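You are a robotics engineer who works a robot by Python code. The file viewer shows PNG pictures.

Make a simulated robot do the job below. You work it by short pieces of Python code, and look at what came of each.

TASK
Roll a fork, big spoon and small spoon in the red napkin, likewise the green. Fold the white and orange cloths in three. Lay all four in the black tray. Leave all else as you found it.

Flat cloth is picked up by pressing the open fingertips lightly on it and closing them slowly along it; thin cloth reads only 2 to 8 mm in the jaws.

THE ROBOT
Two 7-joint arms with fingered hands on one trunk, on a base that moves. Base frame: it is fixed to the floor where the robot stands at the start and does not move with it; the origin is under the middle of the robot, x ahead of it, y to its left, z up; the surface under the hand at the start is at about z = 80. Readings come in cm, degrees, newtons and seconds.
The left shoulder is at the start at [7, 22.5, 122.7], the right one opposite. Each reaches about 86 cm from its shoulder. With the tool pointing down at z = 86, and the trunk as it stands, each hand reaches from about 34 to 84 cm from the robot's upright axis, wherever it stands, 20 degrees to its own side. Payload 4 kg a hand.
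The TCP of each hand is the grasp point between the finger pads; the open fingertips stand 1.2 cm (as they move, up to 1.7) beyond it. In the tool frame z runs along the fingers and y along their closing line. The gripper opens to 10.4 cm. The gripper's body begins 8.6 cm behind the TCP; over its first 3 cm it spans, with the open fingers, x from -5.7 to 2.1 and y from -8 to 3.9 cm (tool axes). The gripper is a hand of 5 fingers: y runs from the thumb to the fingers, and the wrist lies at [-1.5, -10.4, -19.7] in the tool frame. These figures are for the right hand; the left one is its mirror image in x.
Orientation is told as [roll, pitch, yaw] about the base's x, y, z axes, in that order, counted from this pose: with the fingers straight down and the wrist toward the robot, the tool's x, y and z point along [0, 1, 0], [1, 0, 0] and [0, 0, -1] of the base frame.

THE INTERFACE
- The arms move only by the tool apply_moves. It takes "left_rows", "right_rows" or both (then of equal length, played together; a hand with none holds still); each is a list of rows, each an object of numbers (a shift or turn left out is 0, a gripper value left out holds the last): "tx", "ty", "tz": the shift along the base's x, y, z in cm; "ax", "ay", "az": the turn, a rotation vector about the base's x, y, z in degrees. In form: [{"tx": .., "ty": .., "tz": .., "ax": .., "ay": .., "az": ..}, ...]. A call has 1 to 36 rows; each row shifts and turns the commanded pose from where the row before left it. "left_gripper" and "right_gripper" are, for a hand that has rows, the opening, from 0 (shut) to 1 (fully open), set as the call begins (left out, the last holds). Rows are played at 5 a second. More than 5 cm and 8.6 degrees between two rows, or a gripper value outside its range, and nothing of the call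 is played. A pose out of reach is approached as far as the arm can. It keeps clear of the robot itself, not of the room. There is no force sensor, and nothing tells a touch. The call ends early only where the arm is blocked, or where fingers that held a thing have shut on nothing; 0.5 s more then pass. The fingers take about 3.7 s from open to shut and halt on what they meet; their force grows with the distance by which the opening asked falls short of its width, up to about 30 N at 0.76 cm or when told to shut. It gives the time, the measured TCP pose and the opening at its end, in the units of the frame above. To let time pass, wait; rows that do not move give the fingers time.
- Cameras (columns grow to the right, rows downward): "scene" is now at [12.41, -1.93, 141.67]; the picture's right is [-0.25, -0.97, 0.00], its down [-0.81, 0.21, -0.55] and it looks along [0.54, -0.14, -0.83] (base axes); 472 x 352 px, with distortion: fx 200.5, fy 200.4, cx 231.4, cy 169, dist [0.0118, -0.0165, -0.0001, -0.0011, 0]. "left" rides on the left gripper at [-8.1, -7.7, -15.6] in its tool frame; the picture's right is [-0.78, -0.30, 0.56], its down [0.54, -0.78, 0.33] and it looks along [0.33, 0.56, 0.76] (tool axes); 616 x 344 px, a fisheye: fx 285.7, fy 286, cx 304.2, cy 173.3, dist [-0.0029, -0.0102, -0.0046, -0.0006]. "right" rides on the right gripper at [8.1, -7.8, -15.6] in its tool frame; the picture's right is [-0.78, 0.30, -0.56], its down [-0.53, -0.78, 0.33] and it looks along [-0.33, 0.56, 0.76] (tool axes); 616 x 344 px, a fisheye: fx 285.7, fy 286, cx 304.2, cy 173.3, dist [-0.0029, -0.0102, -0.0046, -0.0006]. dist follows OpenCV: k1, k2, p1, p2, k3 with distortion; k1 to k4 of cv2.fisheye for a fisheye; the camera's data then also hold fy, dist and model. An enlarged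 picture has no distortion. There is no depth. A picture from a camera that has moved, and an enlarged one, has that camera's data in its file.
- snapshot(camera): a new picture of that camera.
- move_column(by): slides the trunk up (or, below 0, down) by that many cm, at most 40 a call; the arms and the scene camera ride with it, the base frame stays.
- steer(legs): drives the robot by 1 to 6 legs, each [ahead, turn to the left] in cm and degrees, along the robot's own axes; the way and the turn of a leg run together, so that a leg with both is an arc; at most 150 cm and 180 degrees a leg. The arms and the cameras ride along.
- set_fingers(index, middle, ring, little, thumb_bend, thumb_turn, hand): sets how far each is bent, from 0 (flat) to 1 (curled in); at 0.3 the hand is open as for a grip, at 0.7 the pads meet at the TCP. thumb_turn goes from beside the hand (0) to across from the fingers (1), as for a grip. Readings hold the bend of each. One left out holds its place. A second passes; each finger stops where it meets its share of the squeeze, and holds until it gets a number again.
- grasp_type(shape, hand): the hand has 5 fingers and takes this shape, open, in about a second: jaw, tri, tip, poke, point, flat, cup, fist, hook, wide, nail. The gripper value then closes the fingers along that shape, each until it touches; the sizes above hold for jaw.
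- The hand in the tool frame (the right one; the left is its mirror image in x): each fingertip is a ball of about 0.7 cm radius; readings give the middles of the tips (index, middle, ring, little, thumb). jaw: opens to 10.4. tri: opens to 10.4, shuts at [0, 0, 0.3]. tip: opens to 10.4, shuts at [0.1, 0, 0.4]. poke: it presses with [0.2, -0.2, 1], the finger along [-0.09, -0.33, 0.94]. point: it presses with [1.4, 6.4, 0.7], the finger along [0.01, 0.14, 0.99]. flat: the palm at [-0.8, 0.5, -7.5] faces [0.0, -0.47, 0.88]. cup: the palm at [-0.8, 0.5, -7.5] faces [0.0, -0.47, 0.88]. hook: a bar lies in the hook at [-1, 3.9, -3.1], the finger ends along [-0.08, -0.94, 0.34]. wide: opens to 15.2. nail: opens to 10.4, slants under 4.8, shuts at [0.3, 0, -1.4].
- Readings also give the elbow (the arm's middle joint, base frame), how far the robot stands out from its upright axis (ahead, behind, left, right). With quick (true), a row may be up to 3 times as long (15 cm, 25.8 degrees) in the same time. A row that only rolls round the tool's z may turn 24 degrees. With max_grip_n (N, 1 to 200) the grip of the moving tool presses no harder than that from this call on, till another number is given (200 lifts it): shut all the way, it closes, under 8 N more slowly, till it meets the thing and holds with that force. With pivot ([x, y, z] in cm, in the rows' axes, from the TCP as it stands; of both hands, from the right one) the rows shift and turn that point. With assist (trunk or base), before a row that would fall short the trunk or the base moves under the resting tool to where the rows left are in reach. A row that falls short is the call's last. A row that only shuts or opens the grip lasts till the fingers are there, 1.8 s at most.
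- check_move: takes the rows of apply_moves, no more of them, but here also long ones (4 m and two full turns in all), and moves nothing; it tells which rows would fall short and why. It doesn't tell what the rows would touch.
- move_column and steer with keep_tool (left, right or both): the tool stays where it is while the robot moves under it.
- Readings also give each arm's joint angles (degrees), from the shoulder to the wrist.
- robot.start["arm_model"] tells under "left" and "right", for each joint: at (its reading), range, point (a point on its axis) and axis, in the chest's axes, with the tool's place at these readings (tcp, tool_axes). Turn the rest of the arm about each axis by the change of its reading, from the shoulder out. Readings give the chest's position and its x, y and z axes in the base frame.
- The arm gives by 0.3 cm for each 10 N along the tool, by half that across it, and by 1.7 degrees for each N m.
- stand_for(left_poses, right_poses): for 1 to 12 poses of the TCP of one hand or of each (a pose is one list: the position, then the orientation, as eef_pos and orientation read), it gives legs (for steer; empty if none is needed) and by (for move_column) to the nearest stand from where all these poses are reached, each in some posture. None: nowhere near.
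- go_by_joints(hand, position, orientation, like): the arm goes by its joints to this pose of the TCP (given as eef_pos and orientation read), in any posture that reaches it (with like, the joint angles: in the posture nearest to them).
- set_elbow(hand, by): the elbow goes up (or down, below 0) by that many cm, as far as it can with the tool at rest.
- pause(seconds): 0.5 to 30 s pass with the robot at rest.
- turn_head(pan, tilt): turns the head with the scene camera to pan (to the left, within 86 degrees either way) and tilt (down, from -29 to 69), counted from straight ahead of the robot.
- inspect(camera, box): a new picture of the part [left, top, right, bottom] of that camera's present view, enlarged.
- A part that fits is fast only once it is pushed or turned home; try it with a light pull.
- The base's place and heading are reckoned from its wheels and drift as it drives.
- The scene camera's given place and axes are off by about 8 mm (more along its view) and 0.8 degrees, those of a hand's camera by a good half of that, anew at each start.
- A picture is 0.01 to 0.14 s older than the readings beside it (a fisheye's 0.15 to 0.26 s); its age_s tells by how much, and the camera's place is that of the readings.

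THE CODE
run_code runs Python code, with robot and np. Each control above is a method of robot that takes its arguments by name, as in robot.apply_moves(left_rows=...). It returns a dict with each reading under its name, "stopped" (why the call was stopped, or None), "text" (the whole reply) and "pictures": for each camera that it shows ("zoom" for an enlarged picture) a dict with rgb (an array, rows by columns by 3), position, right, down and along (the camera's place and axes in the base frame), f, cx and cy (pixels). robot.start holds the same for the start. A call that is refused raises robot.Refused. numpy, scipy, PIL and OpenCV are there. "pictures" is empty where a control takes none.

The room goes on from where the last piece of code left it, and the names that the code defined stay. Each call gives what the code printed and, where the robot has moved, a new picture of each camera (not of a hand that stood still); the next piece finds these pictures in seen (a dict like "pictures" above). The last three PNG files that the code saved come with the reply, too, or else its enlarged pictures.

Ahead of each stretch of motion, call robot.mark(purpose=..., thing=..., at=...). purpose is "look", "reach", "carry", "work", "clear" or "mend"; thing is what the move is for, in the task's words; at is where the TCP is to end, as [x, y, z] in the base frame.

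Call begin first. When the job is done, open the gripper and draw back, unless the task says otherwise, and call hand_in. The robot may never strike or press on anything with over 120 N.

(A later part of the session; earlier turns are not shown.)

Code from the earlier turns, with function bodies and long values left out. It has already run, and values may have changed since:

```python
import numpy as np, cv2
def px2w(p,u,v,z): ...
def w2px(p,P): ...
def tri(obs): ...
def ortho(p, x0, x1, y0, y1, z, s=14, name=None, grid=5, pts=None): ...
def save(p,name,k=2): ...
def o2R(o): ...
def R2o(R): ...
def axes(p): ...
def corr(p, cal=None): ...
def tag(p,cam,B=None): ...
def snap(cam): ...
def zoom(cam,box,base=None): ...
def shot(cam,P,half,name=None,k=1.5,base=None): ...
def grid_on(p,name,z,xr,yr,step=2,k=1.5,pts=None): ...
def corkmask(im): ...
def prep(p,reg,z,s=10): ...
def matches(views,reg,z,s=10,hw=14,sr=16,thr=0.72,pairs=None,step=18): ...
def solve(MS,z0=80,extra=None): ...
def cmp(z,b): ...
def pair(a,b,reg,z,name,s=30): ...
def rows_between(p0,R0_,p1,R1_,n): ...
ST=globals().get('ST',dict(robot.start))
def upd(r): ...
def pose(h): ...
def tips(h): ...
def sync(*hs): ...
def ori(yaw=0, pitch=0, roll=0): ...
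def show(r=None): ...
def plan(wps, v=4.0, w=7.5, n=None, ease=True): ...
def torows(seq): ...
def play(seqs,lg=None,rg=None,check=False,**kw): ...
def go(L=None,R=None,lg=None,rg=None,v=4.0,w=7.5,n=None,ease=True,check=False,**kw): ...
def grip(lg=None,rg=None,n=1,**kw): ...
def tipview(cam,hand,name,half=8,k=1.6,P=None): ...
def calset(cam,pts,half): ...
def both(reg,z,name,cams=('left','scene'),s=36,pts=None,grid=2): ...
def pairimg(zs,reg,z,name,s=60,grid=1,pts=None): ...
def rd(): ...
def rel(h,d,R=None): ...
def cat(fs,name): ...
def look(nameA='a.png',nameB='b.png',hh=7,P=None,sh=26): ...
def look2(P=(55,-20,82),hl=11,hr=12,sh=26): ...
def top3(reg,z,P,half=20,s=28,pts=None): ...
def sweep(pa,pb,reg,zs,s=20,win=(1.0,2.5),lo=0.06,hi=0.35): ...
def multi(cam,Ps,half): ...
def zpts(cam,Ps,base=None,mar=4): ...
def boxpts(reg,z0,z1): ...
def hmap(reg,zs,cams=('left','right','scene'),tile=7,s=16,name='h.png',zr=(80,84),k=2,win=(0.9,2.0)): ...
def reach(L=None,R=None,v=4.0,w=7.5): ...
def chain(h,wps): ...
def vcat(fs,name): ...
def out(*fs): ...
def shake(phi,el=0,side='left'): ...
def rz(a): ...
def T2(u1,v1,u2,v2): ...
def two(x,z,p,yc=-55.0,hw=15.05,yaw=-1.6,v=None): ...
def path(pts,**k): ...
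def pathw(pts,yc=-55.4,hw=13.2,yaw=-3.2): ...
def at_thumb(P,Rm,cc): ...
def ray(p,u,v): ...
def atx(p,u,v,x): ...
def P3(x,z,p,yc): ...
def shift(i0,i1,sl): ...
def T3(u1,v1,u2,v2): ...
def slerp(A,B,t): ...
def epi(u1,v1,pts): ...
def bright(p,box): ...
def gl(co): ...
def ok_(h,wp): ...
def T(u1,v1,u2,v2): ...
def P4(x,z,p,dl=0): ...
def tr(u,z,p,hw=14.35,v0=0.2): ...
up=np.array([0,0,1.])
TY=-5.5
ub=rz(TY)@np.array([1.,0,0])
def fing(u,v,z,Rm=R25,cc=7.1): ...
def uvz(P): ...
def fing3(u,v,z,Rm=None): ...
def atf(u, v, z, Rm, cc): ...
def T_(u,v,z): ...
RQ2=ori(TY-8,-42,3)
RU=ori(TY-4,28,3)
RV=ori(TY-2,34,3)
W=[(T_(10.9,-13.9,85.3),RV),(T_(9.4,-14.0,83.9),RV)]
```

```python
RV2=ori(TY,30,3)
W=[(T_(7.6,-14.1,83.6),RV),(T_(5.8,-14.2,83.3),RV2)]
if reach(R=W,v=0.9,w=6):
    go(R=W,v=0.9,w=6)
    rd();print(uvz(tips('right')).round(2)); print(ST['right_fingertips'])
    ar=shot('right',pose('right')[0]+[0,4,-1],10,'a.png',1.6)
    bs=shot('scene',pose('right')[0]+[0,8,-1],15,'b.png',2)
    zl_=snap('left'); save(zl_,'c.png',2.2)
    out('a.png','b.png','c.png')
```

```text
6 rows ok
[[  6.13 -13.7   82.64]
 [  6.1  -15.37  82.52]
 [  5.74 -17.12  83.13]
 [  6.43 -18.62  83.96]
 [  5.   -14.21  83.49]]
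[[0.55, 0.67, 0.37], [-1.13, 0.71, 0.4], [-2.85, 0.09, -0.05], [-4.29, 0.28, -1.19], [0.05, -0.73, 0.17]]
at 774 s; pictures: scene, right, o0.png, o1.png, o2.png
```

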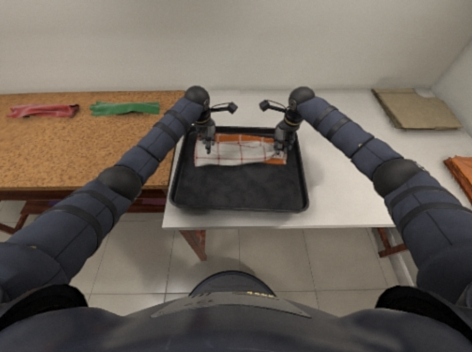

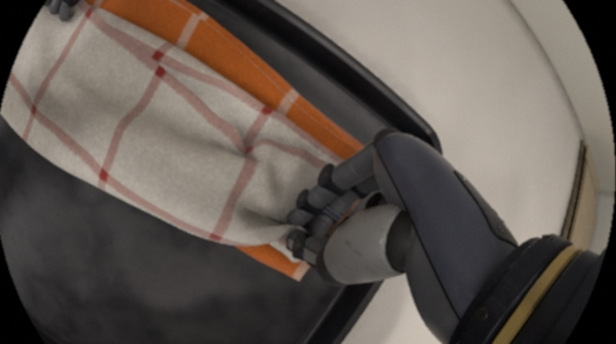

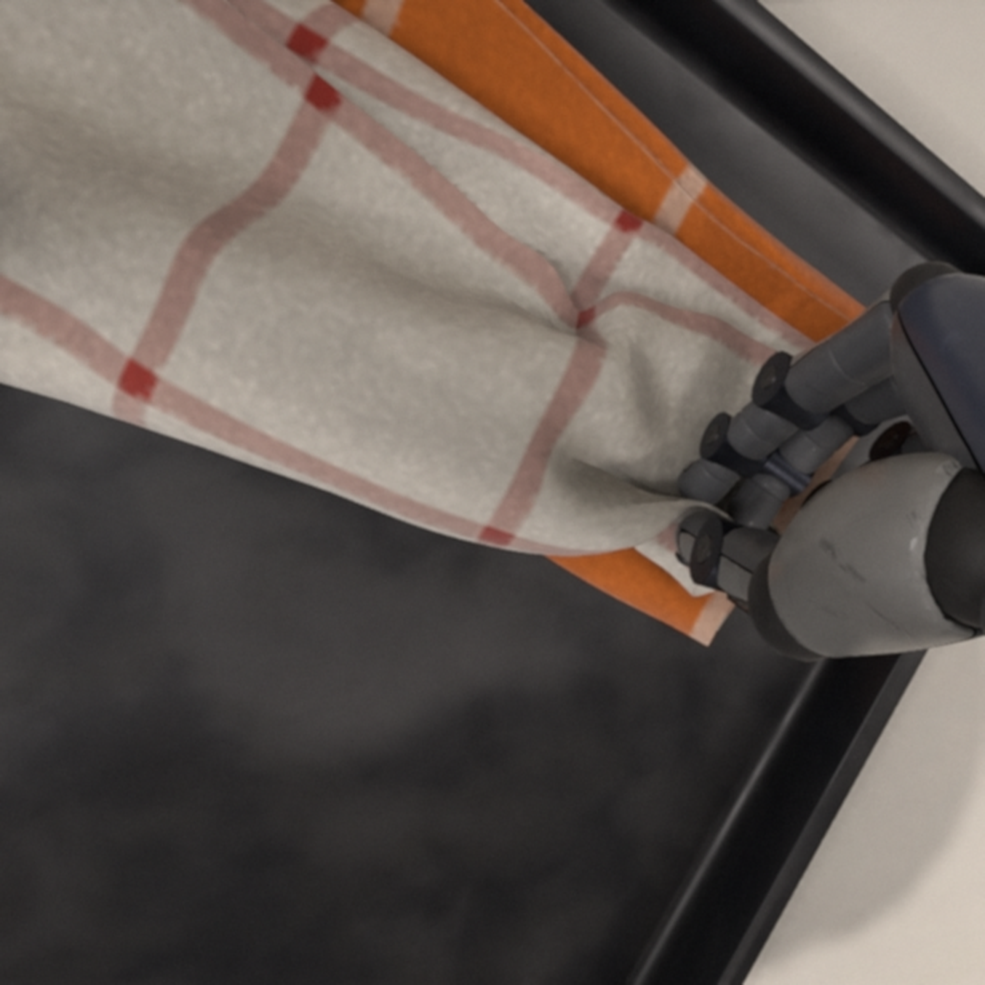

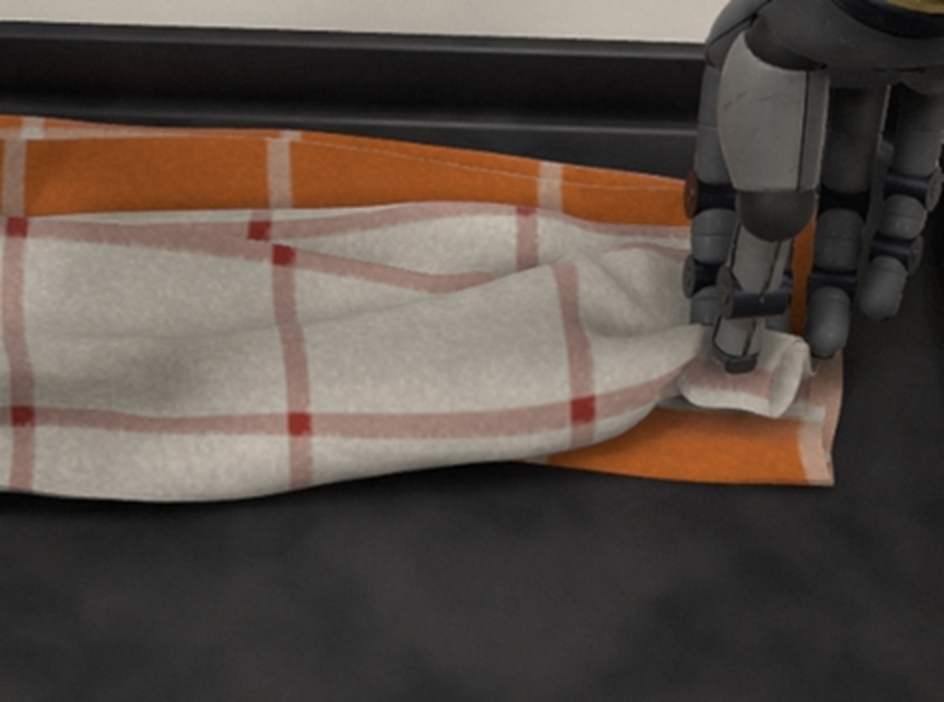

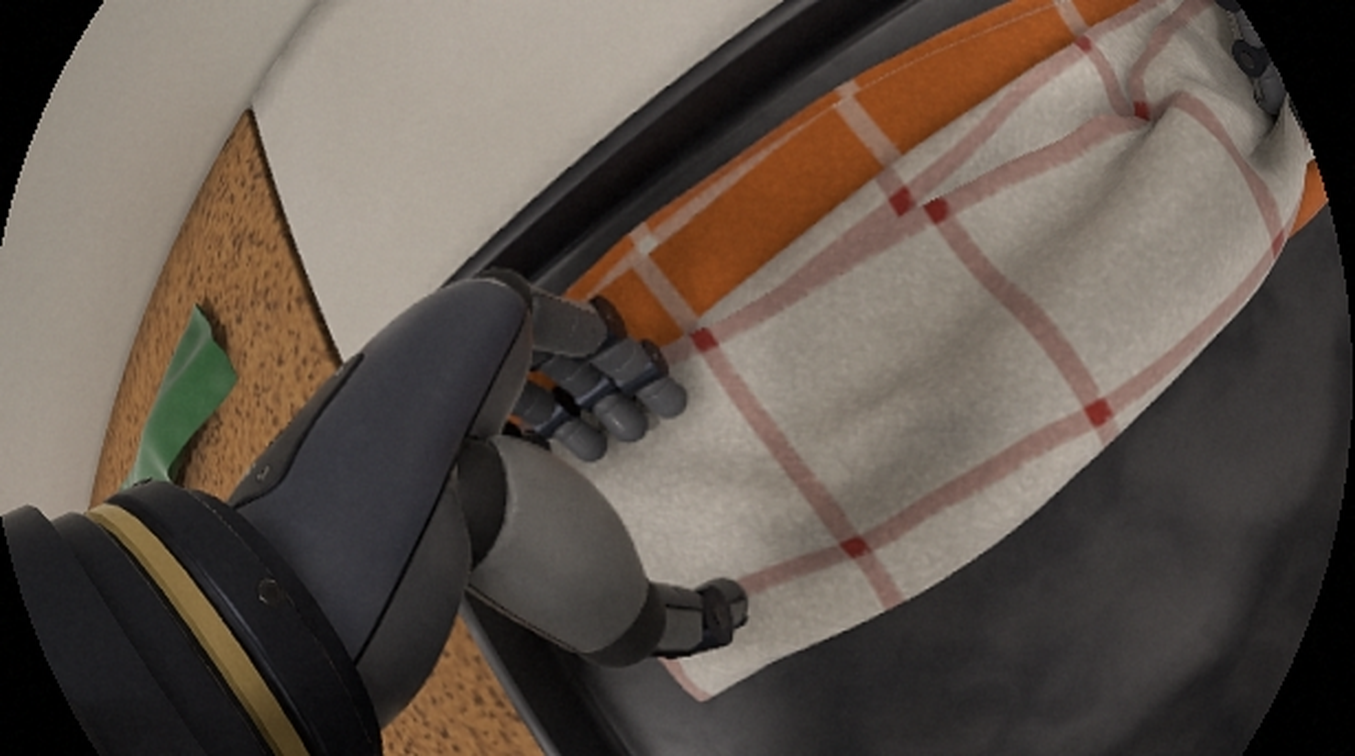

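```python
RV3=ori(TY,14,3)
go(R=[(T_(4.2,-14.3,82.9),RV3)],v=0.7,w=5)
pE=pose('right')[0]
go(R=[(pE-ub*1.7+up*0.3,RV3)],rg=0.33,n=6,ease=False)
rd()
ar=shot('right',pose('right')[0]+[0,3,-1],8,'a.png',1.6)
bs=shot('scene',pose('right')[0]+[1,6,-1],12,'b.png',2)
print(uvz(tips('right')).round(2))
out('a.png','b.png')
```

```text
[[  4.7  -13.83  82.25]
 [  4.64 -15.49  82.21]
 [  4.71 -17.17  82.45]
 [  5.25 -18.82  83.38]
 [ -0.21 -14.43  83.41]]
at 777 s; pictures: scene, right, b.png, o0.png, o1.png
```

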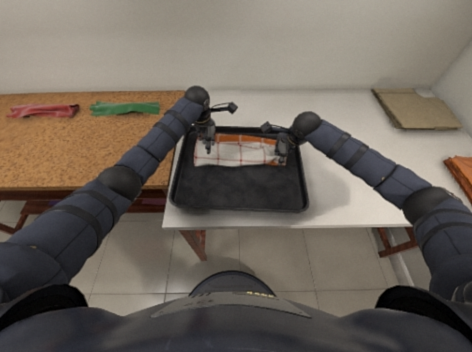

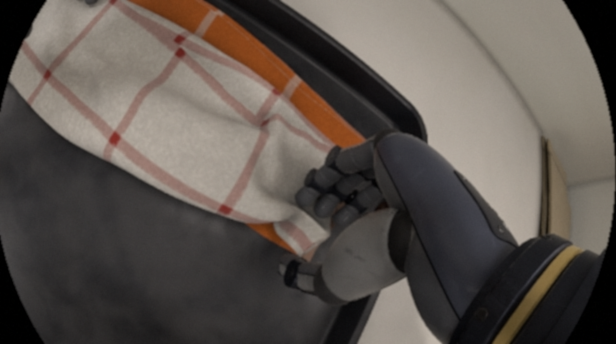

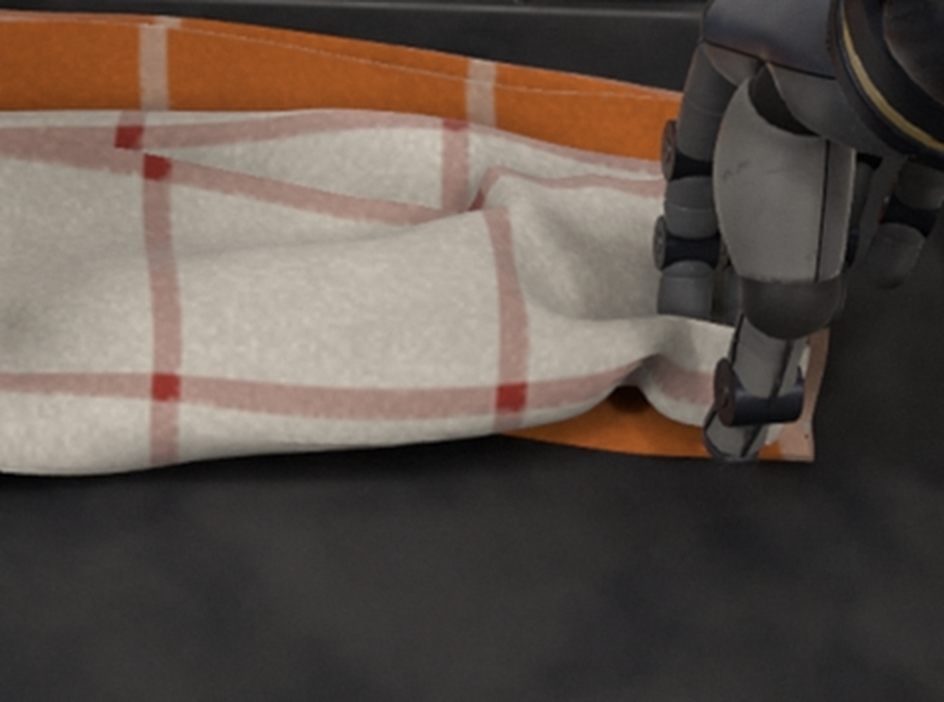

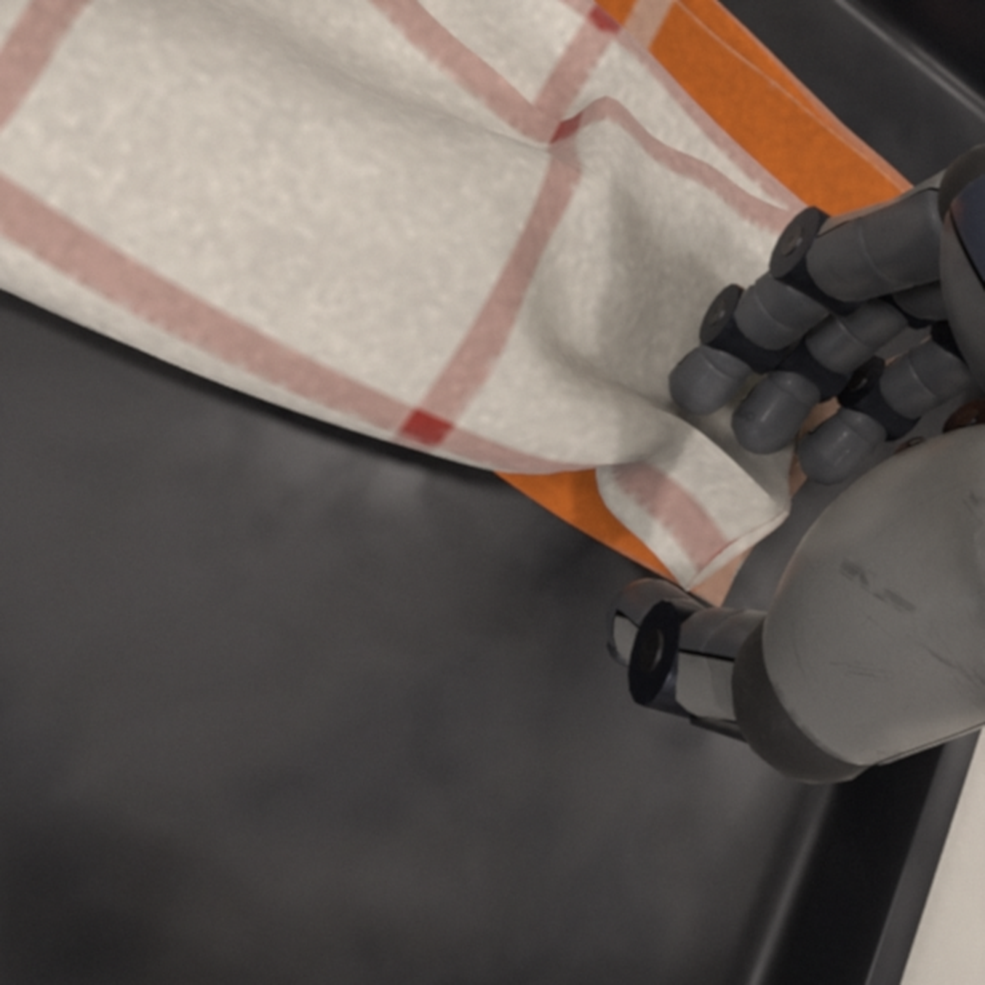

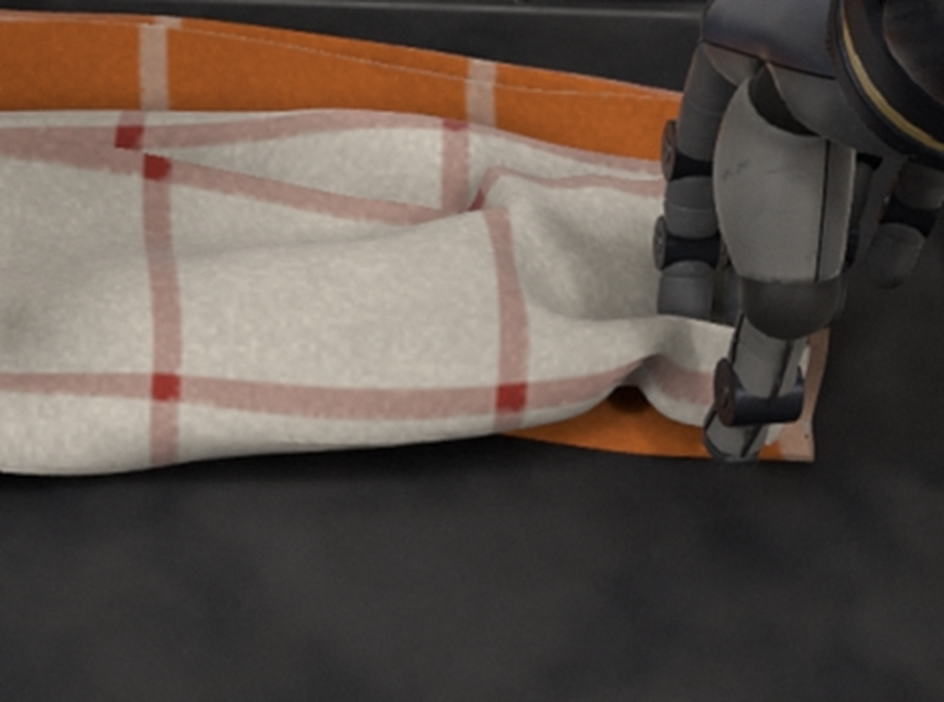

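```python
pF=T_(3.0,-17,90)
robot.mark(purpose='clear',thing='white cloth',at=[float(x) for x in pF])
go(R=[(pose('right')[0]+up*2.5,RV3,1.0),(pF,ori(TY,12,0))],v=2.5)
rd()
ar=shot('right',T_(5,-11,81.5),10,'a.png',1.6)
bs=shot('scene',T_(5,-6,81.5),15,'b.png',2)
reg=(40,60,-131,-104)
H,Cq=hmap(reg,np.arange(80.0,85.01,0.15),name='h.png',zr=(80,85),k=2)
out('a.png','b.png','h.png')
```

```text
at 779 s; pictures: scene, right, o0.png, o1.png, o2.png
```

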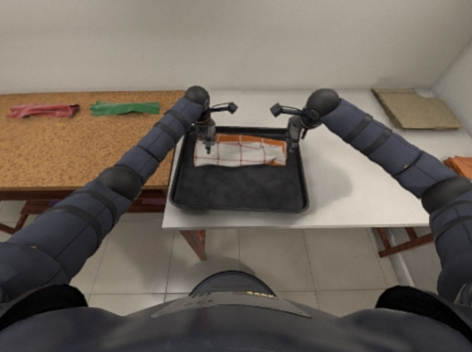

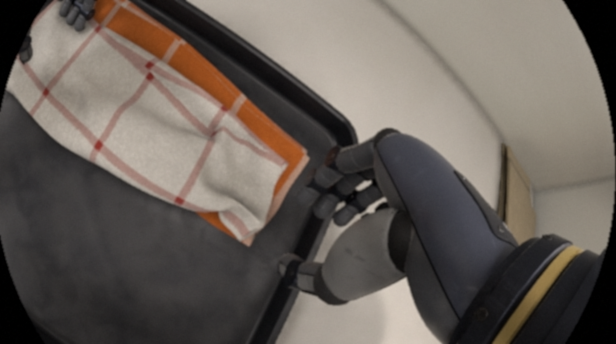

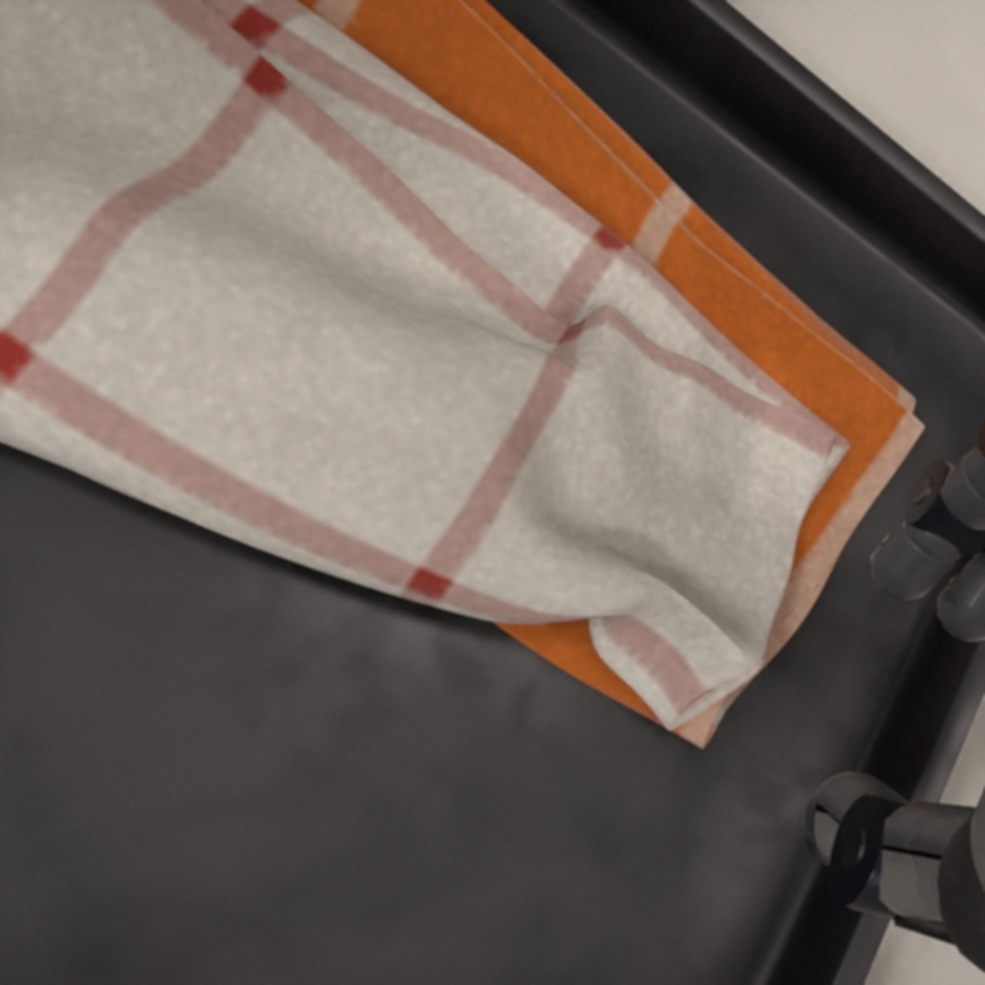

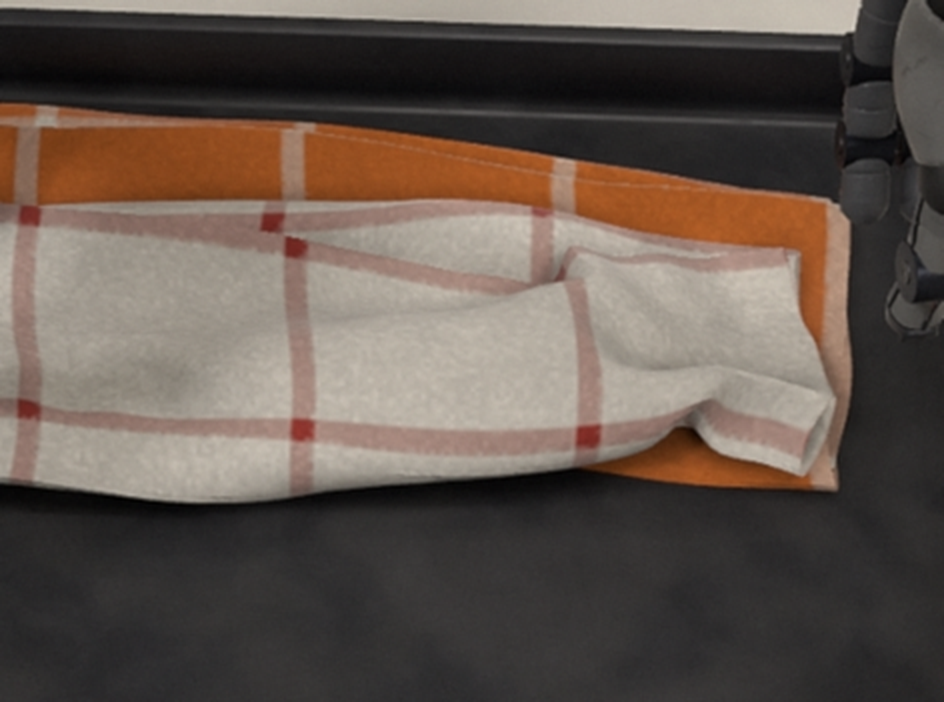

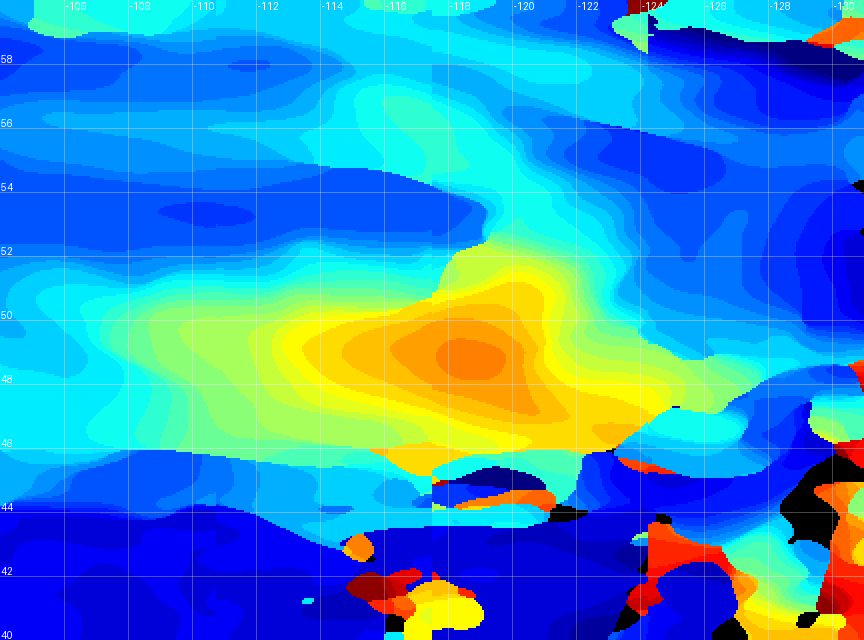

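```python
Pk=T_(8.3,-10,82)
ar=shot('right',Pk,5,'a.png',1.6)
bs=shot('scene',Pk,7,'b.png',2)
uv=w2px(snap('left'),np.array([Pk]))[0];print(uv)
al=zoom('left',[int(uv[0]-45),0,int(uv[0]+45),int(max(90,uv[1]+45))]); save(al,'c.png',1.6)
out('a.png','b.png','c.png')
```

```text
[534.21631747  40.45121362]
at 779 s; pictures: o0.png, o1.png, o2.png
```

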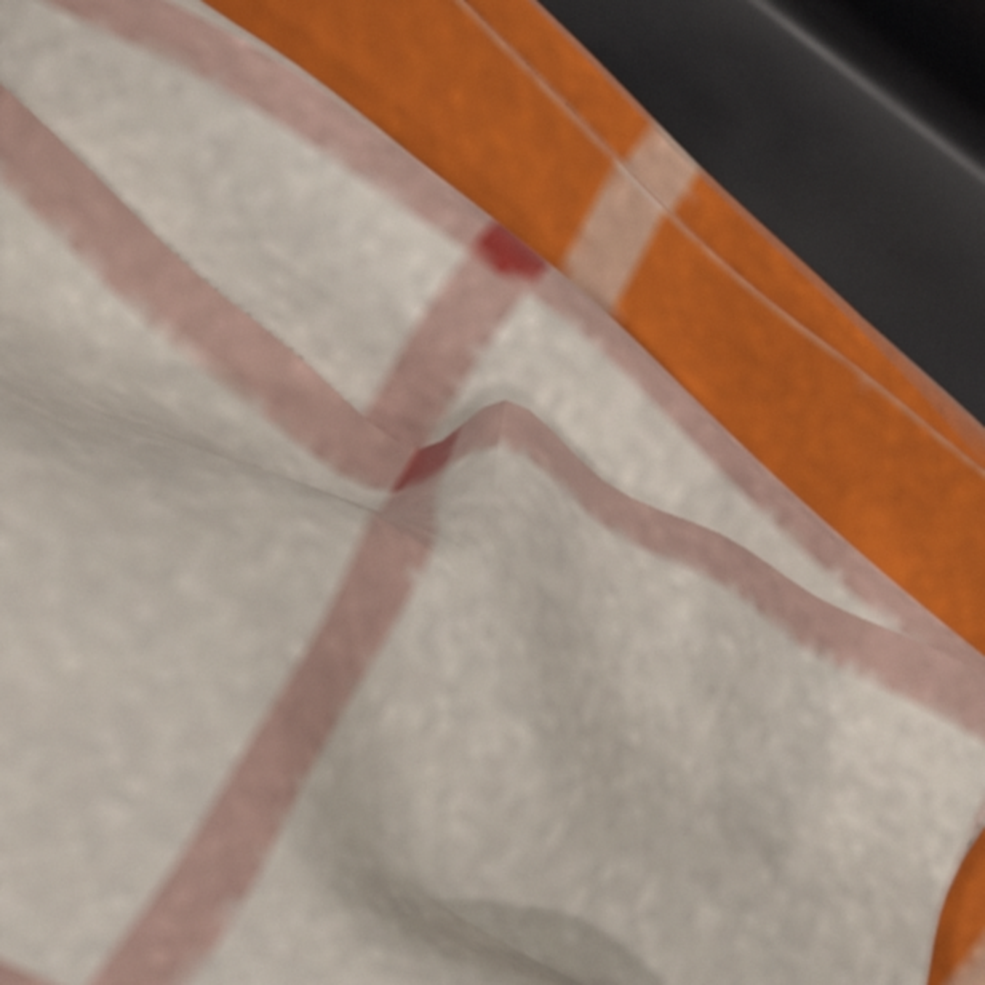

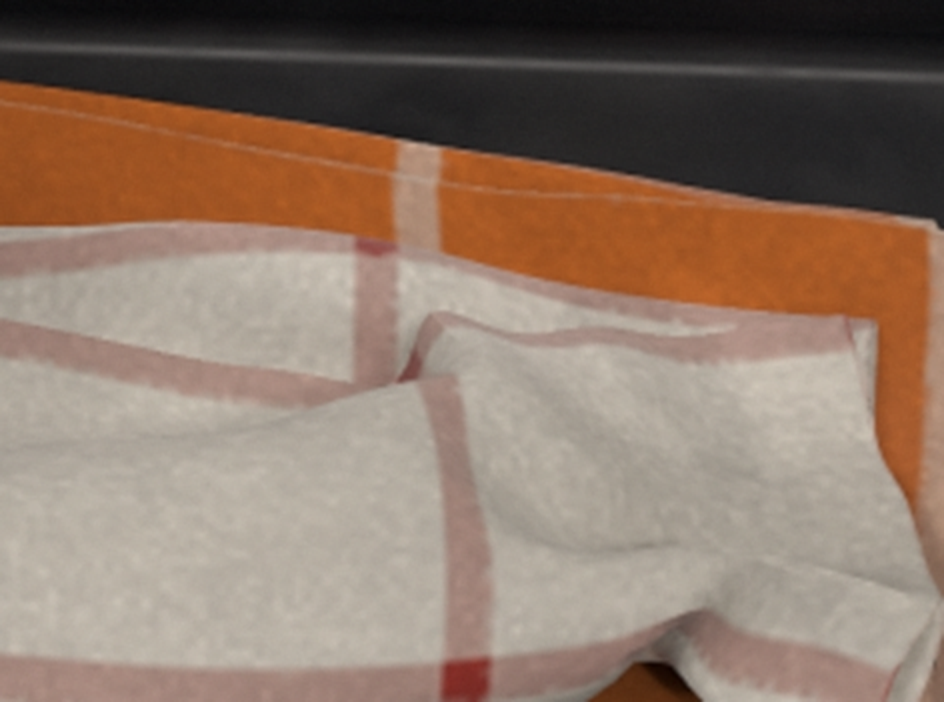

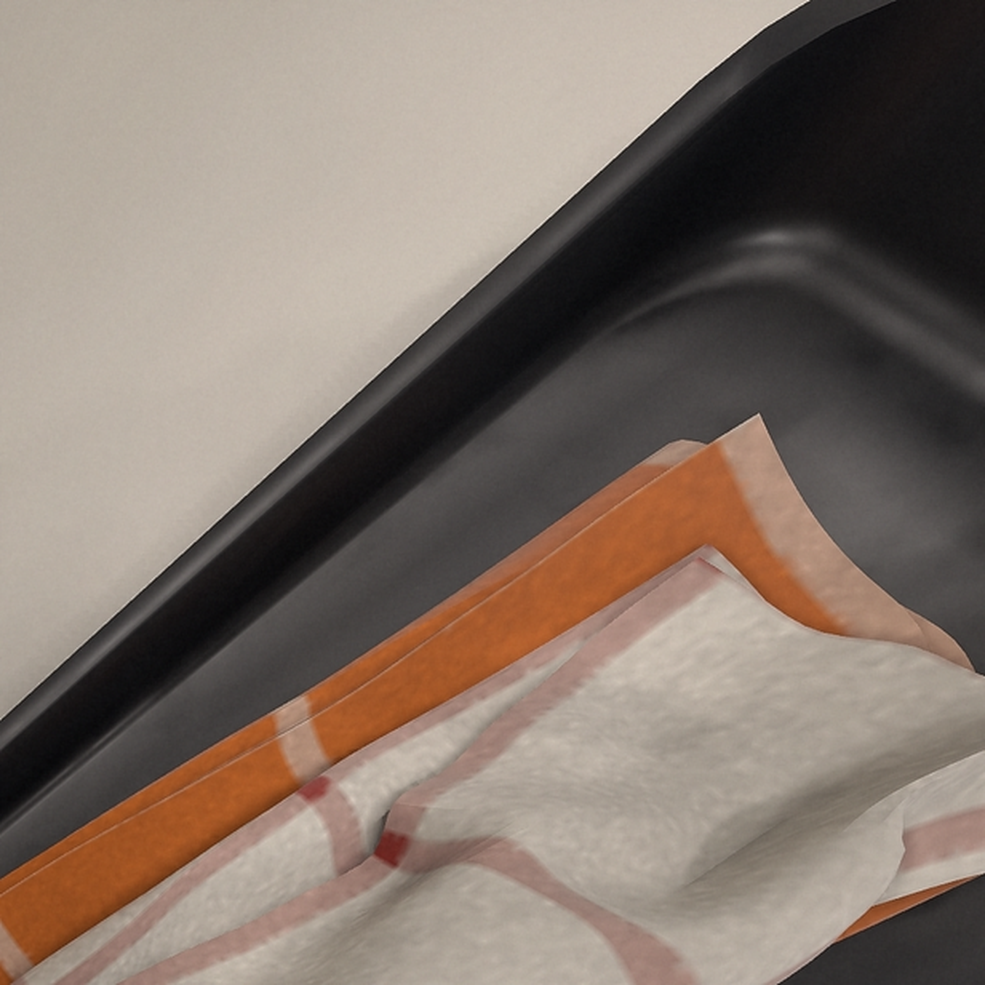

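```python
for nm,(r_,s_,l_) in {'peak':((505,402),(437,312),(388,806)),'cross':((425,463),(410,367),(390,849)),'far cross':((510,250),(375,246),(313,791)),'edge r':((700,527),(610,328),(500,710))}.items():
    r=tri([(ar,r_[0]/1.6,r_[1]/1.6),(bs,s_[0]/2,s_[1]/2),(al,l_[0]/1.6,l_[1]/1.6)]);print(nm,r[1], uvz(r[0]).round(2))
reg=(36,64,-132,-90)
z=zpts('scene',boxpts(reg,80,83)); ortho(z,*reg,81.6,s=24,name='c.png',grid=2)
# profiles
ys=np.linspace(-104,-131,H.shape[1]);xs=np.linspace(60,40,H.shape[0])
for y in (-110,-114,-118,-120,-122,-125):
    j=np.argmin(abs(ys-y));print(y,[round(float(H[np.argmin(abs(xs-x)),j]),1) for x in range(45,58)])
out('c.png')
```

```text
peak [0.04 0.09 0.06] [ 9.31 -9.03 81.97]
cross [0.07 0.07 0.04] [ 8.34 -8.64 81.65]
far cross [0.04 0.01 0.03] [10.84 -8.13 81.93]
edge r [0.3  0.22 0.19] [  9.62 -11.87  81.54]
-110 [81.1, 82.4, 82.4, 82.6, 82.7, 82.7, 82.1, 81.4, 81.1, 81.1, 81.4, 81.5, 81.2]
-114 [81.7, 82.3, 82.7, 83.2, 83.3, 83.2, 82.4, 81.8, 81.1, 81.1, 81.8, 81.8, 81.5]
-118 [82.0, 83.2, 83.3, 83.6, 83.8, 83.6, 82.9, 81.8, 81.1, 81.2, 82.1, 82.1, 81.7]
-120 [80.0, 83.2, 83.5, 83.6, 83.6, 83.5, 83.3, 82.9, 82.1, 82.0, 82.0, 81.5, 81.5]
-122 [82.1, 83.3, 83.3, 83.2, 82.9, 82.9, 82.7, 82.3, 81.8, 81.7, 81.1, 81.2, 81.7]
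-125 [80.5, 81.7, 82.0, 82.9, 81.8, 81.5, 81.4, 81.2, 81.1, 80.9, 80.9, 81.5, 81.4]
at 779 s; pictures: c.png, o0.png
```

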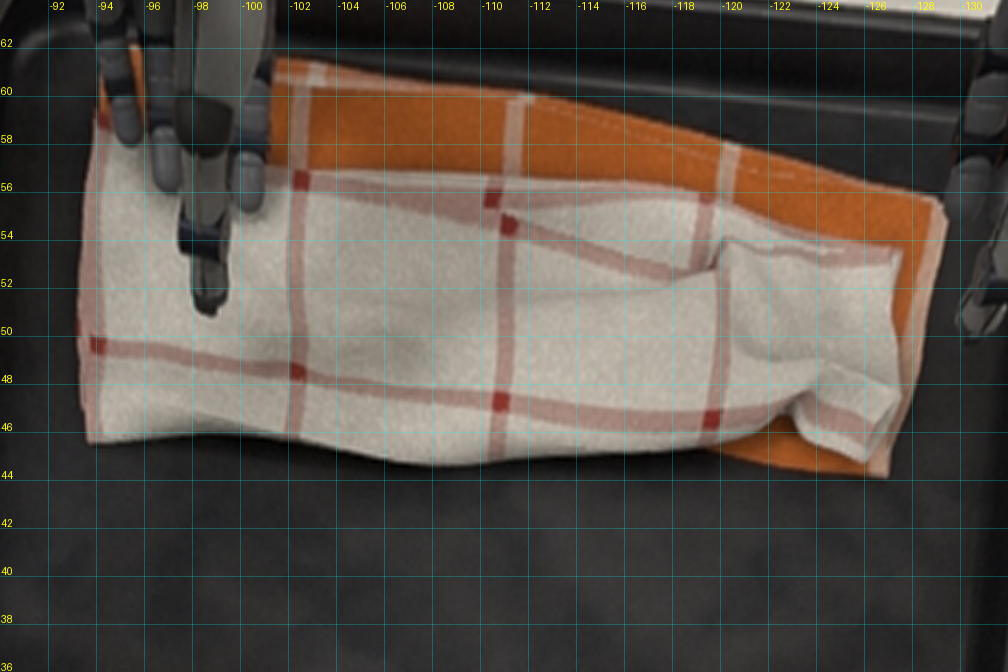

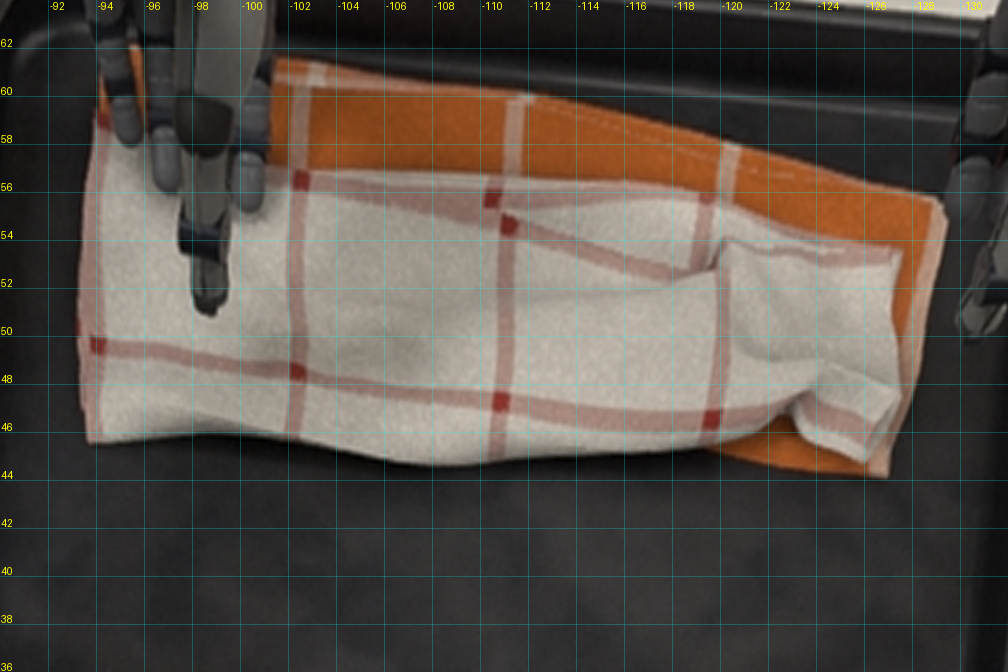

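```python
RW=ori(TY,-33,3)
pG=T_(1.9,-11.2,83.15)
W=[(pG+up*3.0-ub*1.6,RW),(pG,RW,0.9)]
if reach(R=W+[(pG-ub*4,RW)],v=2.5):
    robot.mark(purpose='mend',thing='white cloth',at=[float(x) for x in pG])
    go(R=W,rg=0.24,v=2.5)
    print(uvz(tips('right')).round(2))
    rd();ar=shot('right',pose('right')[0]+[0,1,-0.5],6,'a.png',1.4)
    grip(rg=0.0,n=1,max_grip_n=14)
    print(ST['right_fingertips'])
    rd();ar=shot('right',pose('right')[0]+[0,1,-0.5],6,'b.png',1.4)
    out('a.png','b.png')
```

```text
13 rows ok
[[  3.6  -10.55  83.81]
 [  3.74 -12.25  83.84]
 [  3.46 -13.88  84.06]
 [  3.19 -15.56  85.13]
 [  0.24 -11.2   81.66]]
[[0.6, 0.12, 0.46], [-1.06, -0.04, 0.39], [-2.72, 0.06, 0.03], [-4.29, 0.2, -1.17], [-0.03, -0.97, 0.37]]
at 784 s; pictures: scene, right, b.png, o0.png, o1.png
```

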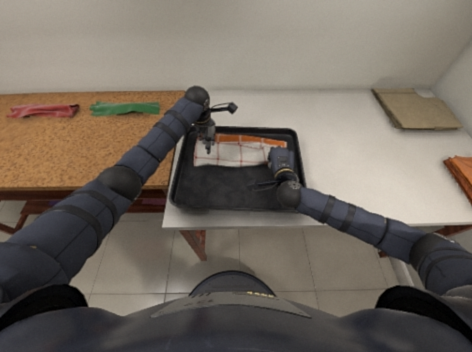

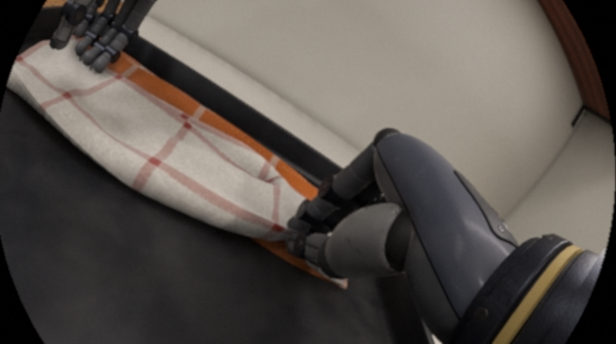

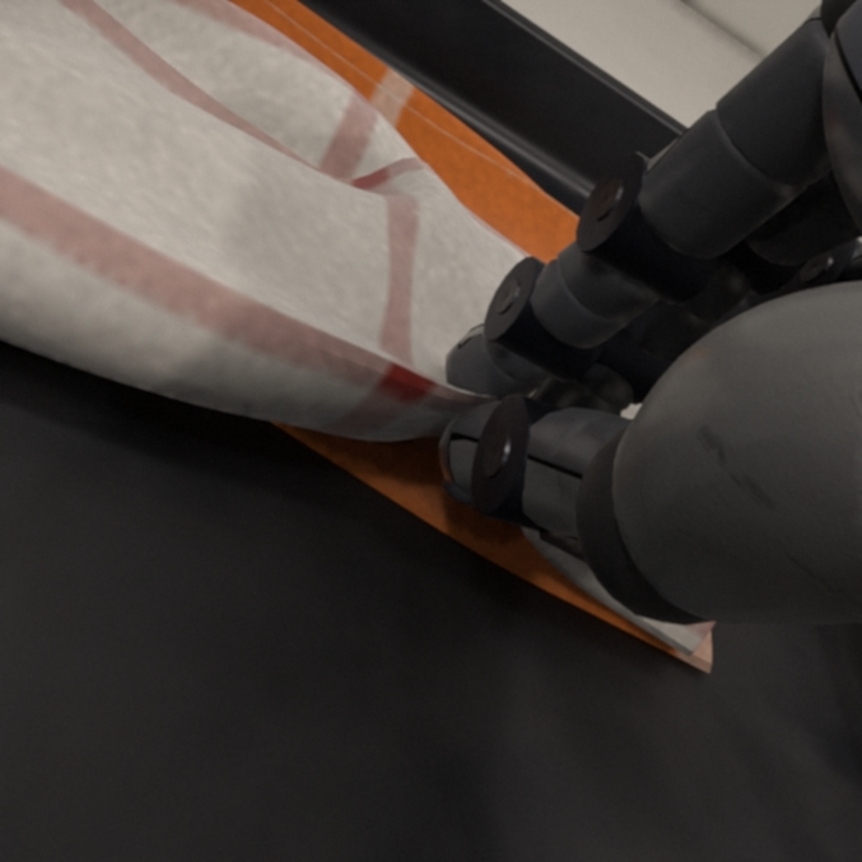

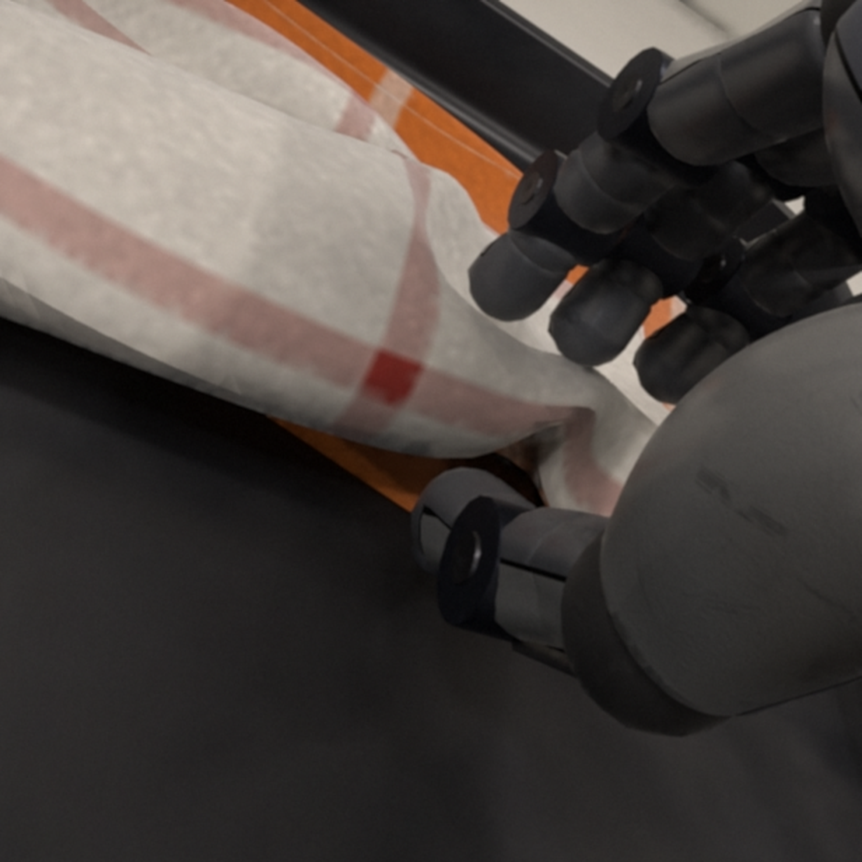

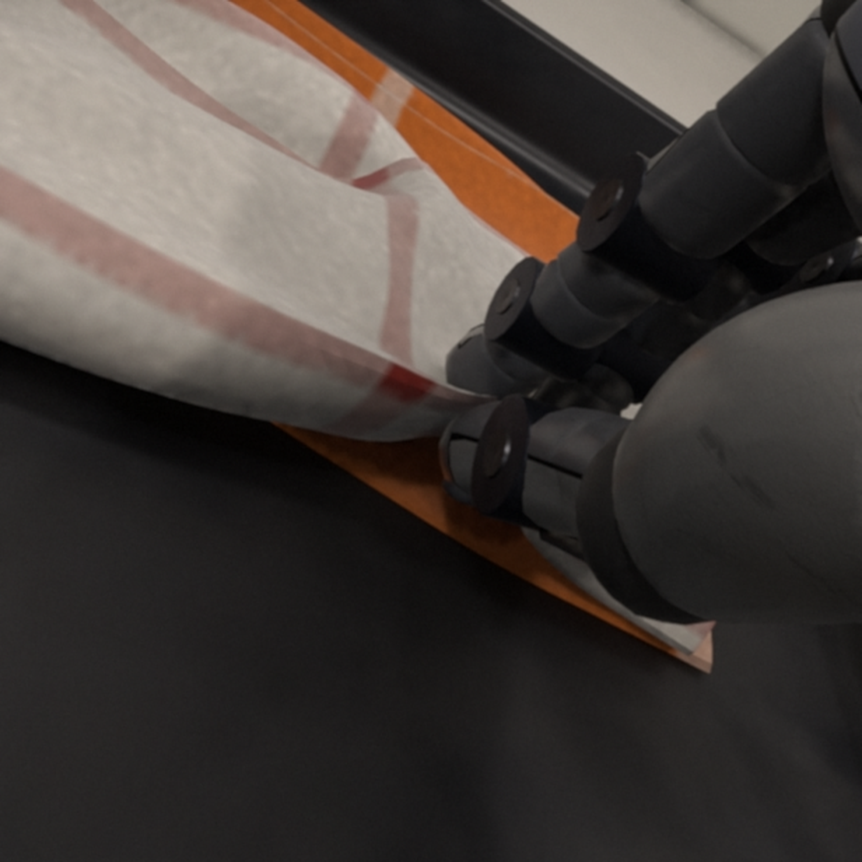

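```python
pH=T_(-0.9,-11.5,83.0)
robot.mark(purpose='mend',thing='white cloth',at=[float(x) for x in pH])
go(R=[(pH,RW)],v=0.7)
rd();print(ST['right_fingertips'])
ar=shot('right',pose('right')[0]+[2,2,-0.5],9,'a.png',1.6)
bs=shot('scene',T_(5,-6,81.5),15,'b.png',2)
zl_=snap('left'); save(zl_,'c.png',2.2)
out('a.png','b.png','c.png')
```

```text
[[0.39, 0.35, 0.38], [-1.09, 0.07, 0.42], [-2.72, 0.06, 0.03], [-4.29, 0.2, -1.17], [-0.05, -0.97, 0.38]]
at 786 s; pictures: scene, right, o0.png, o1.png, o2.png
```

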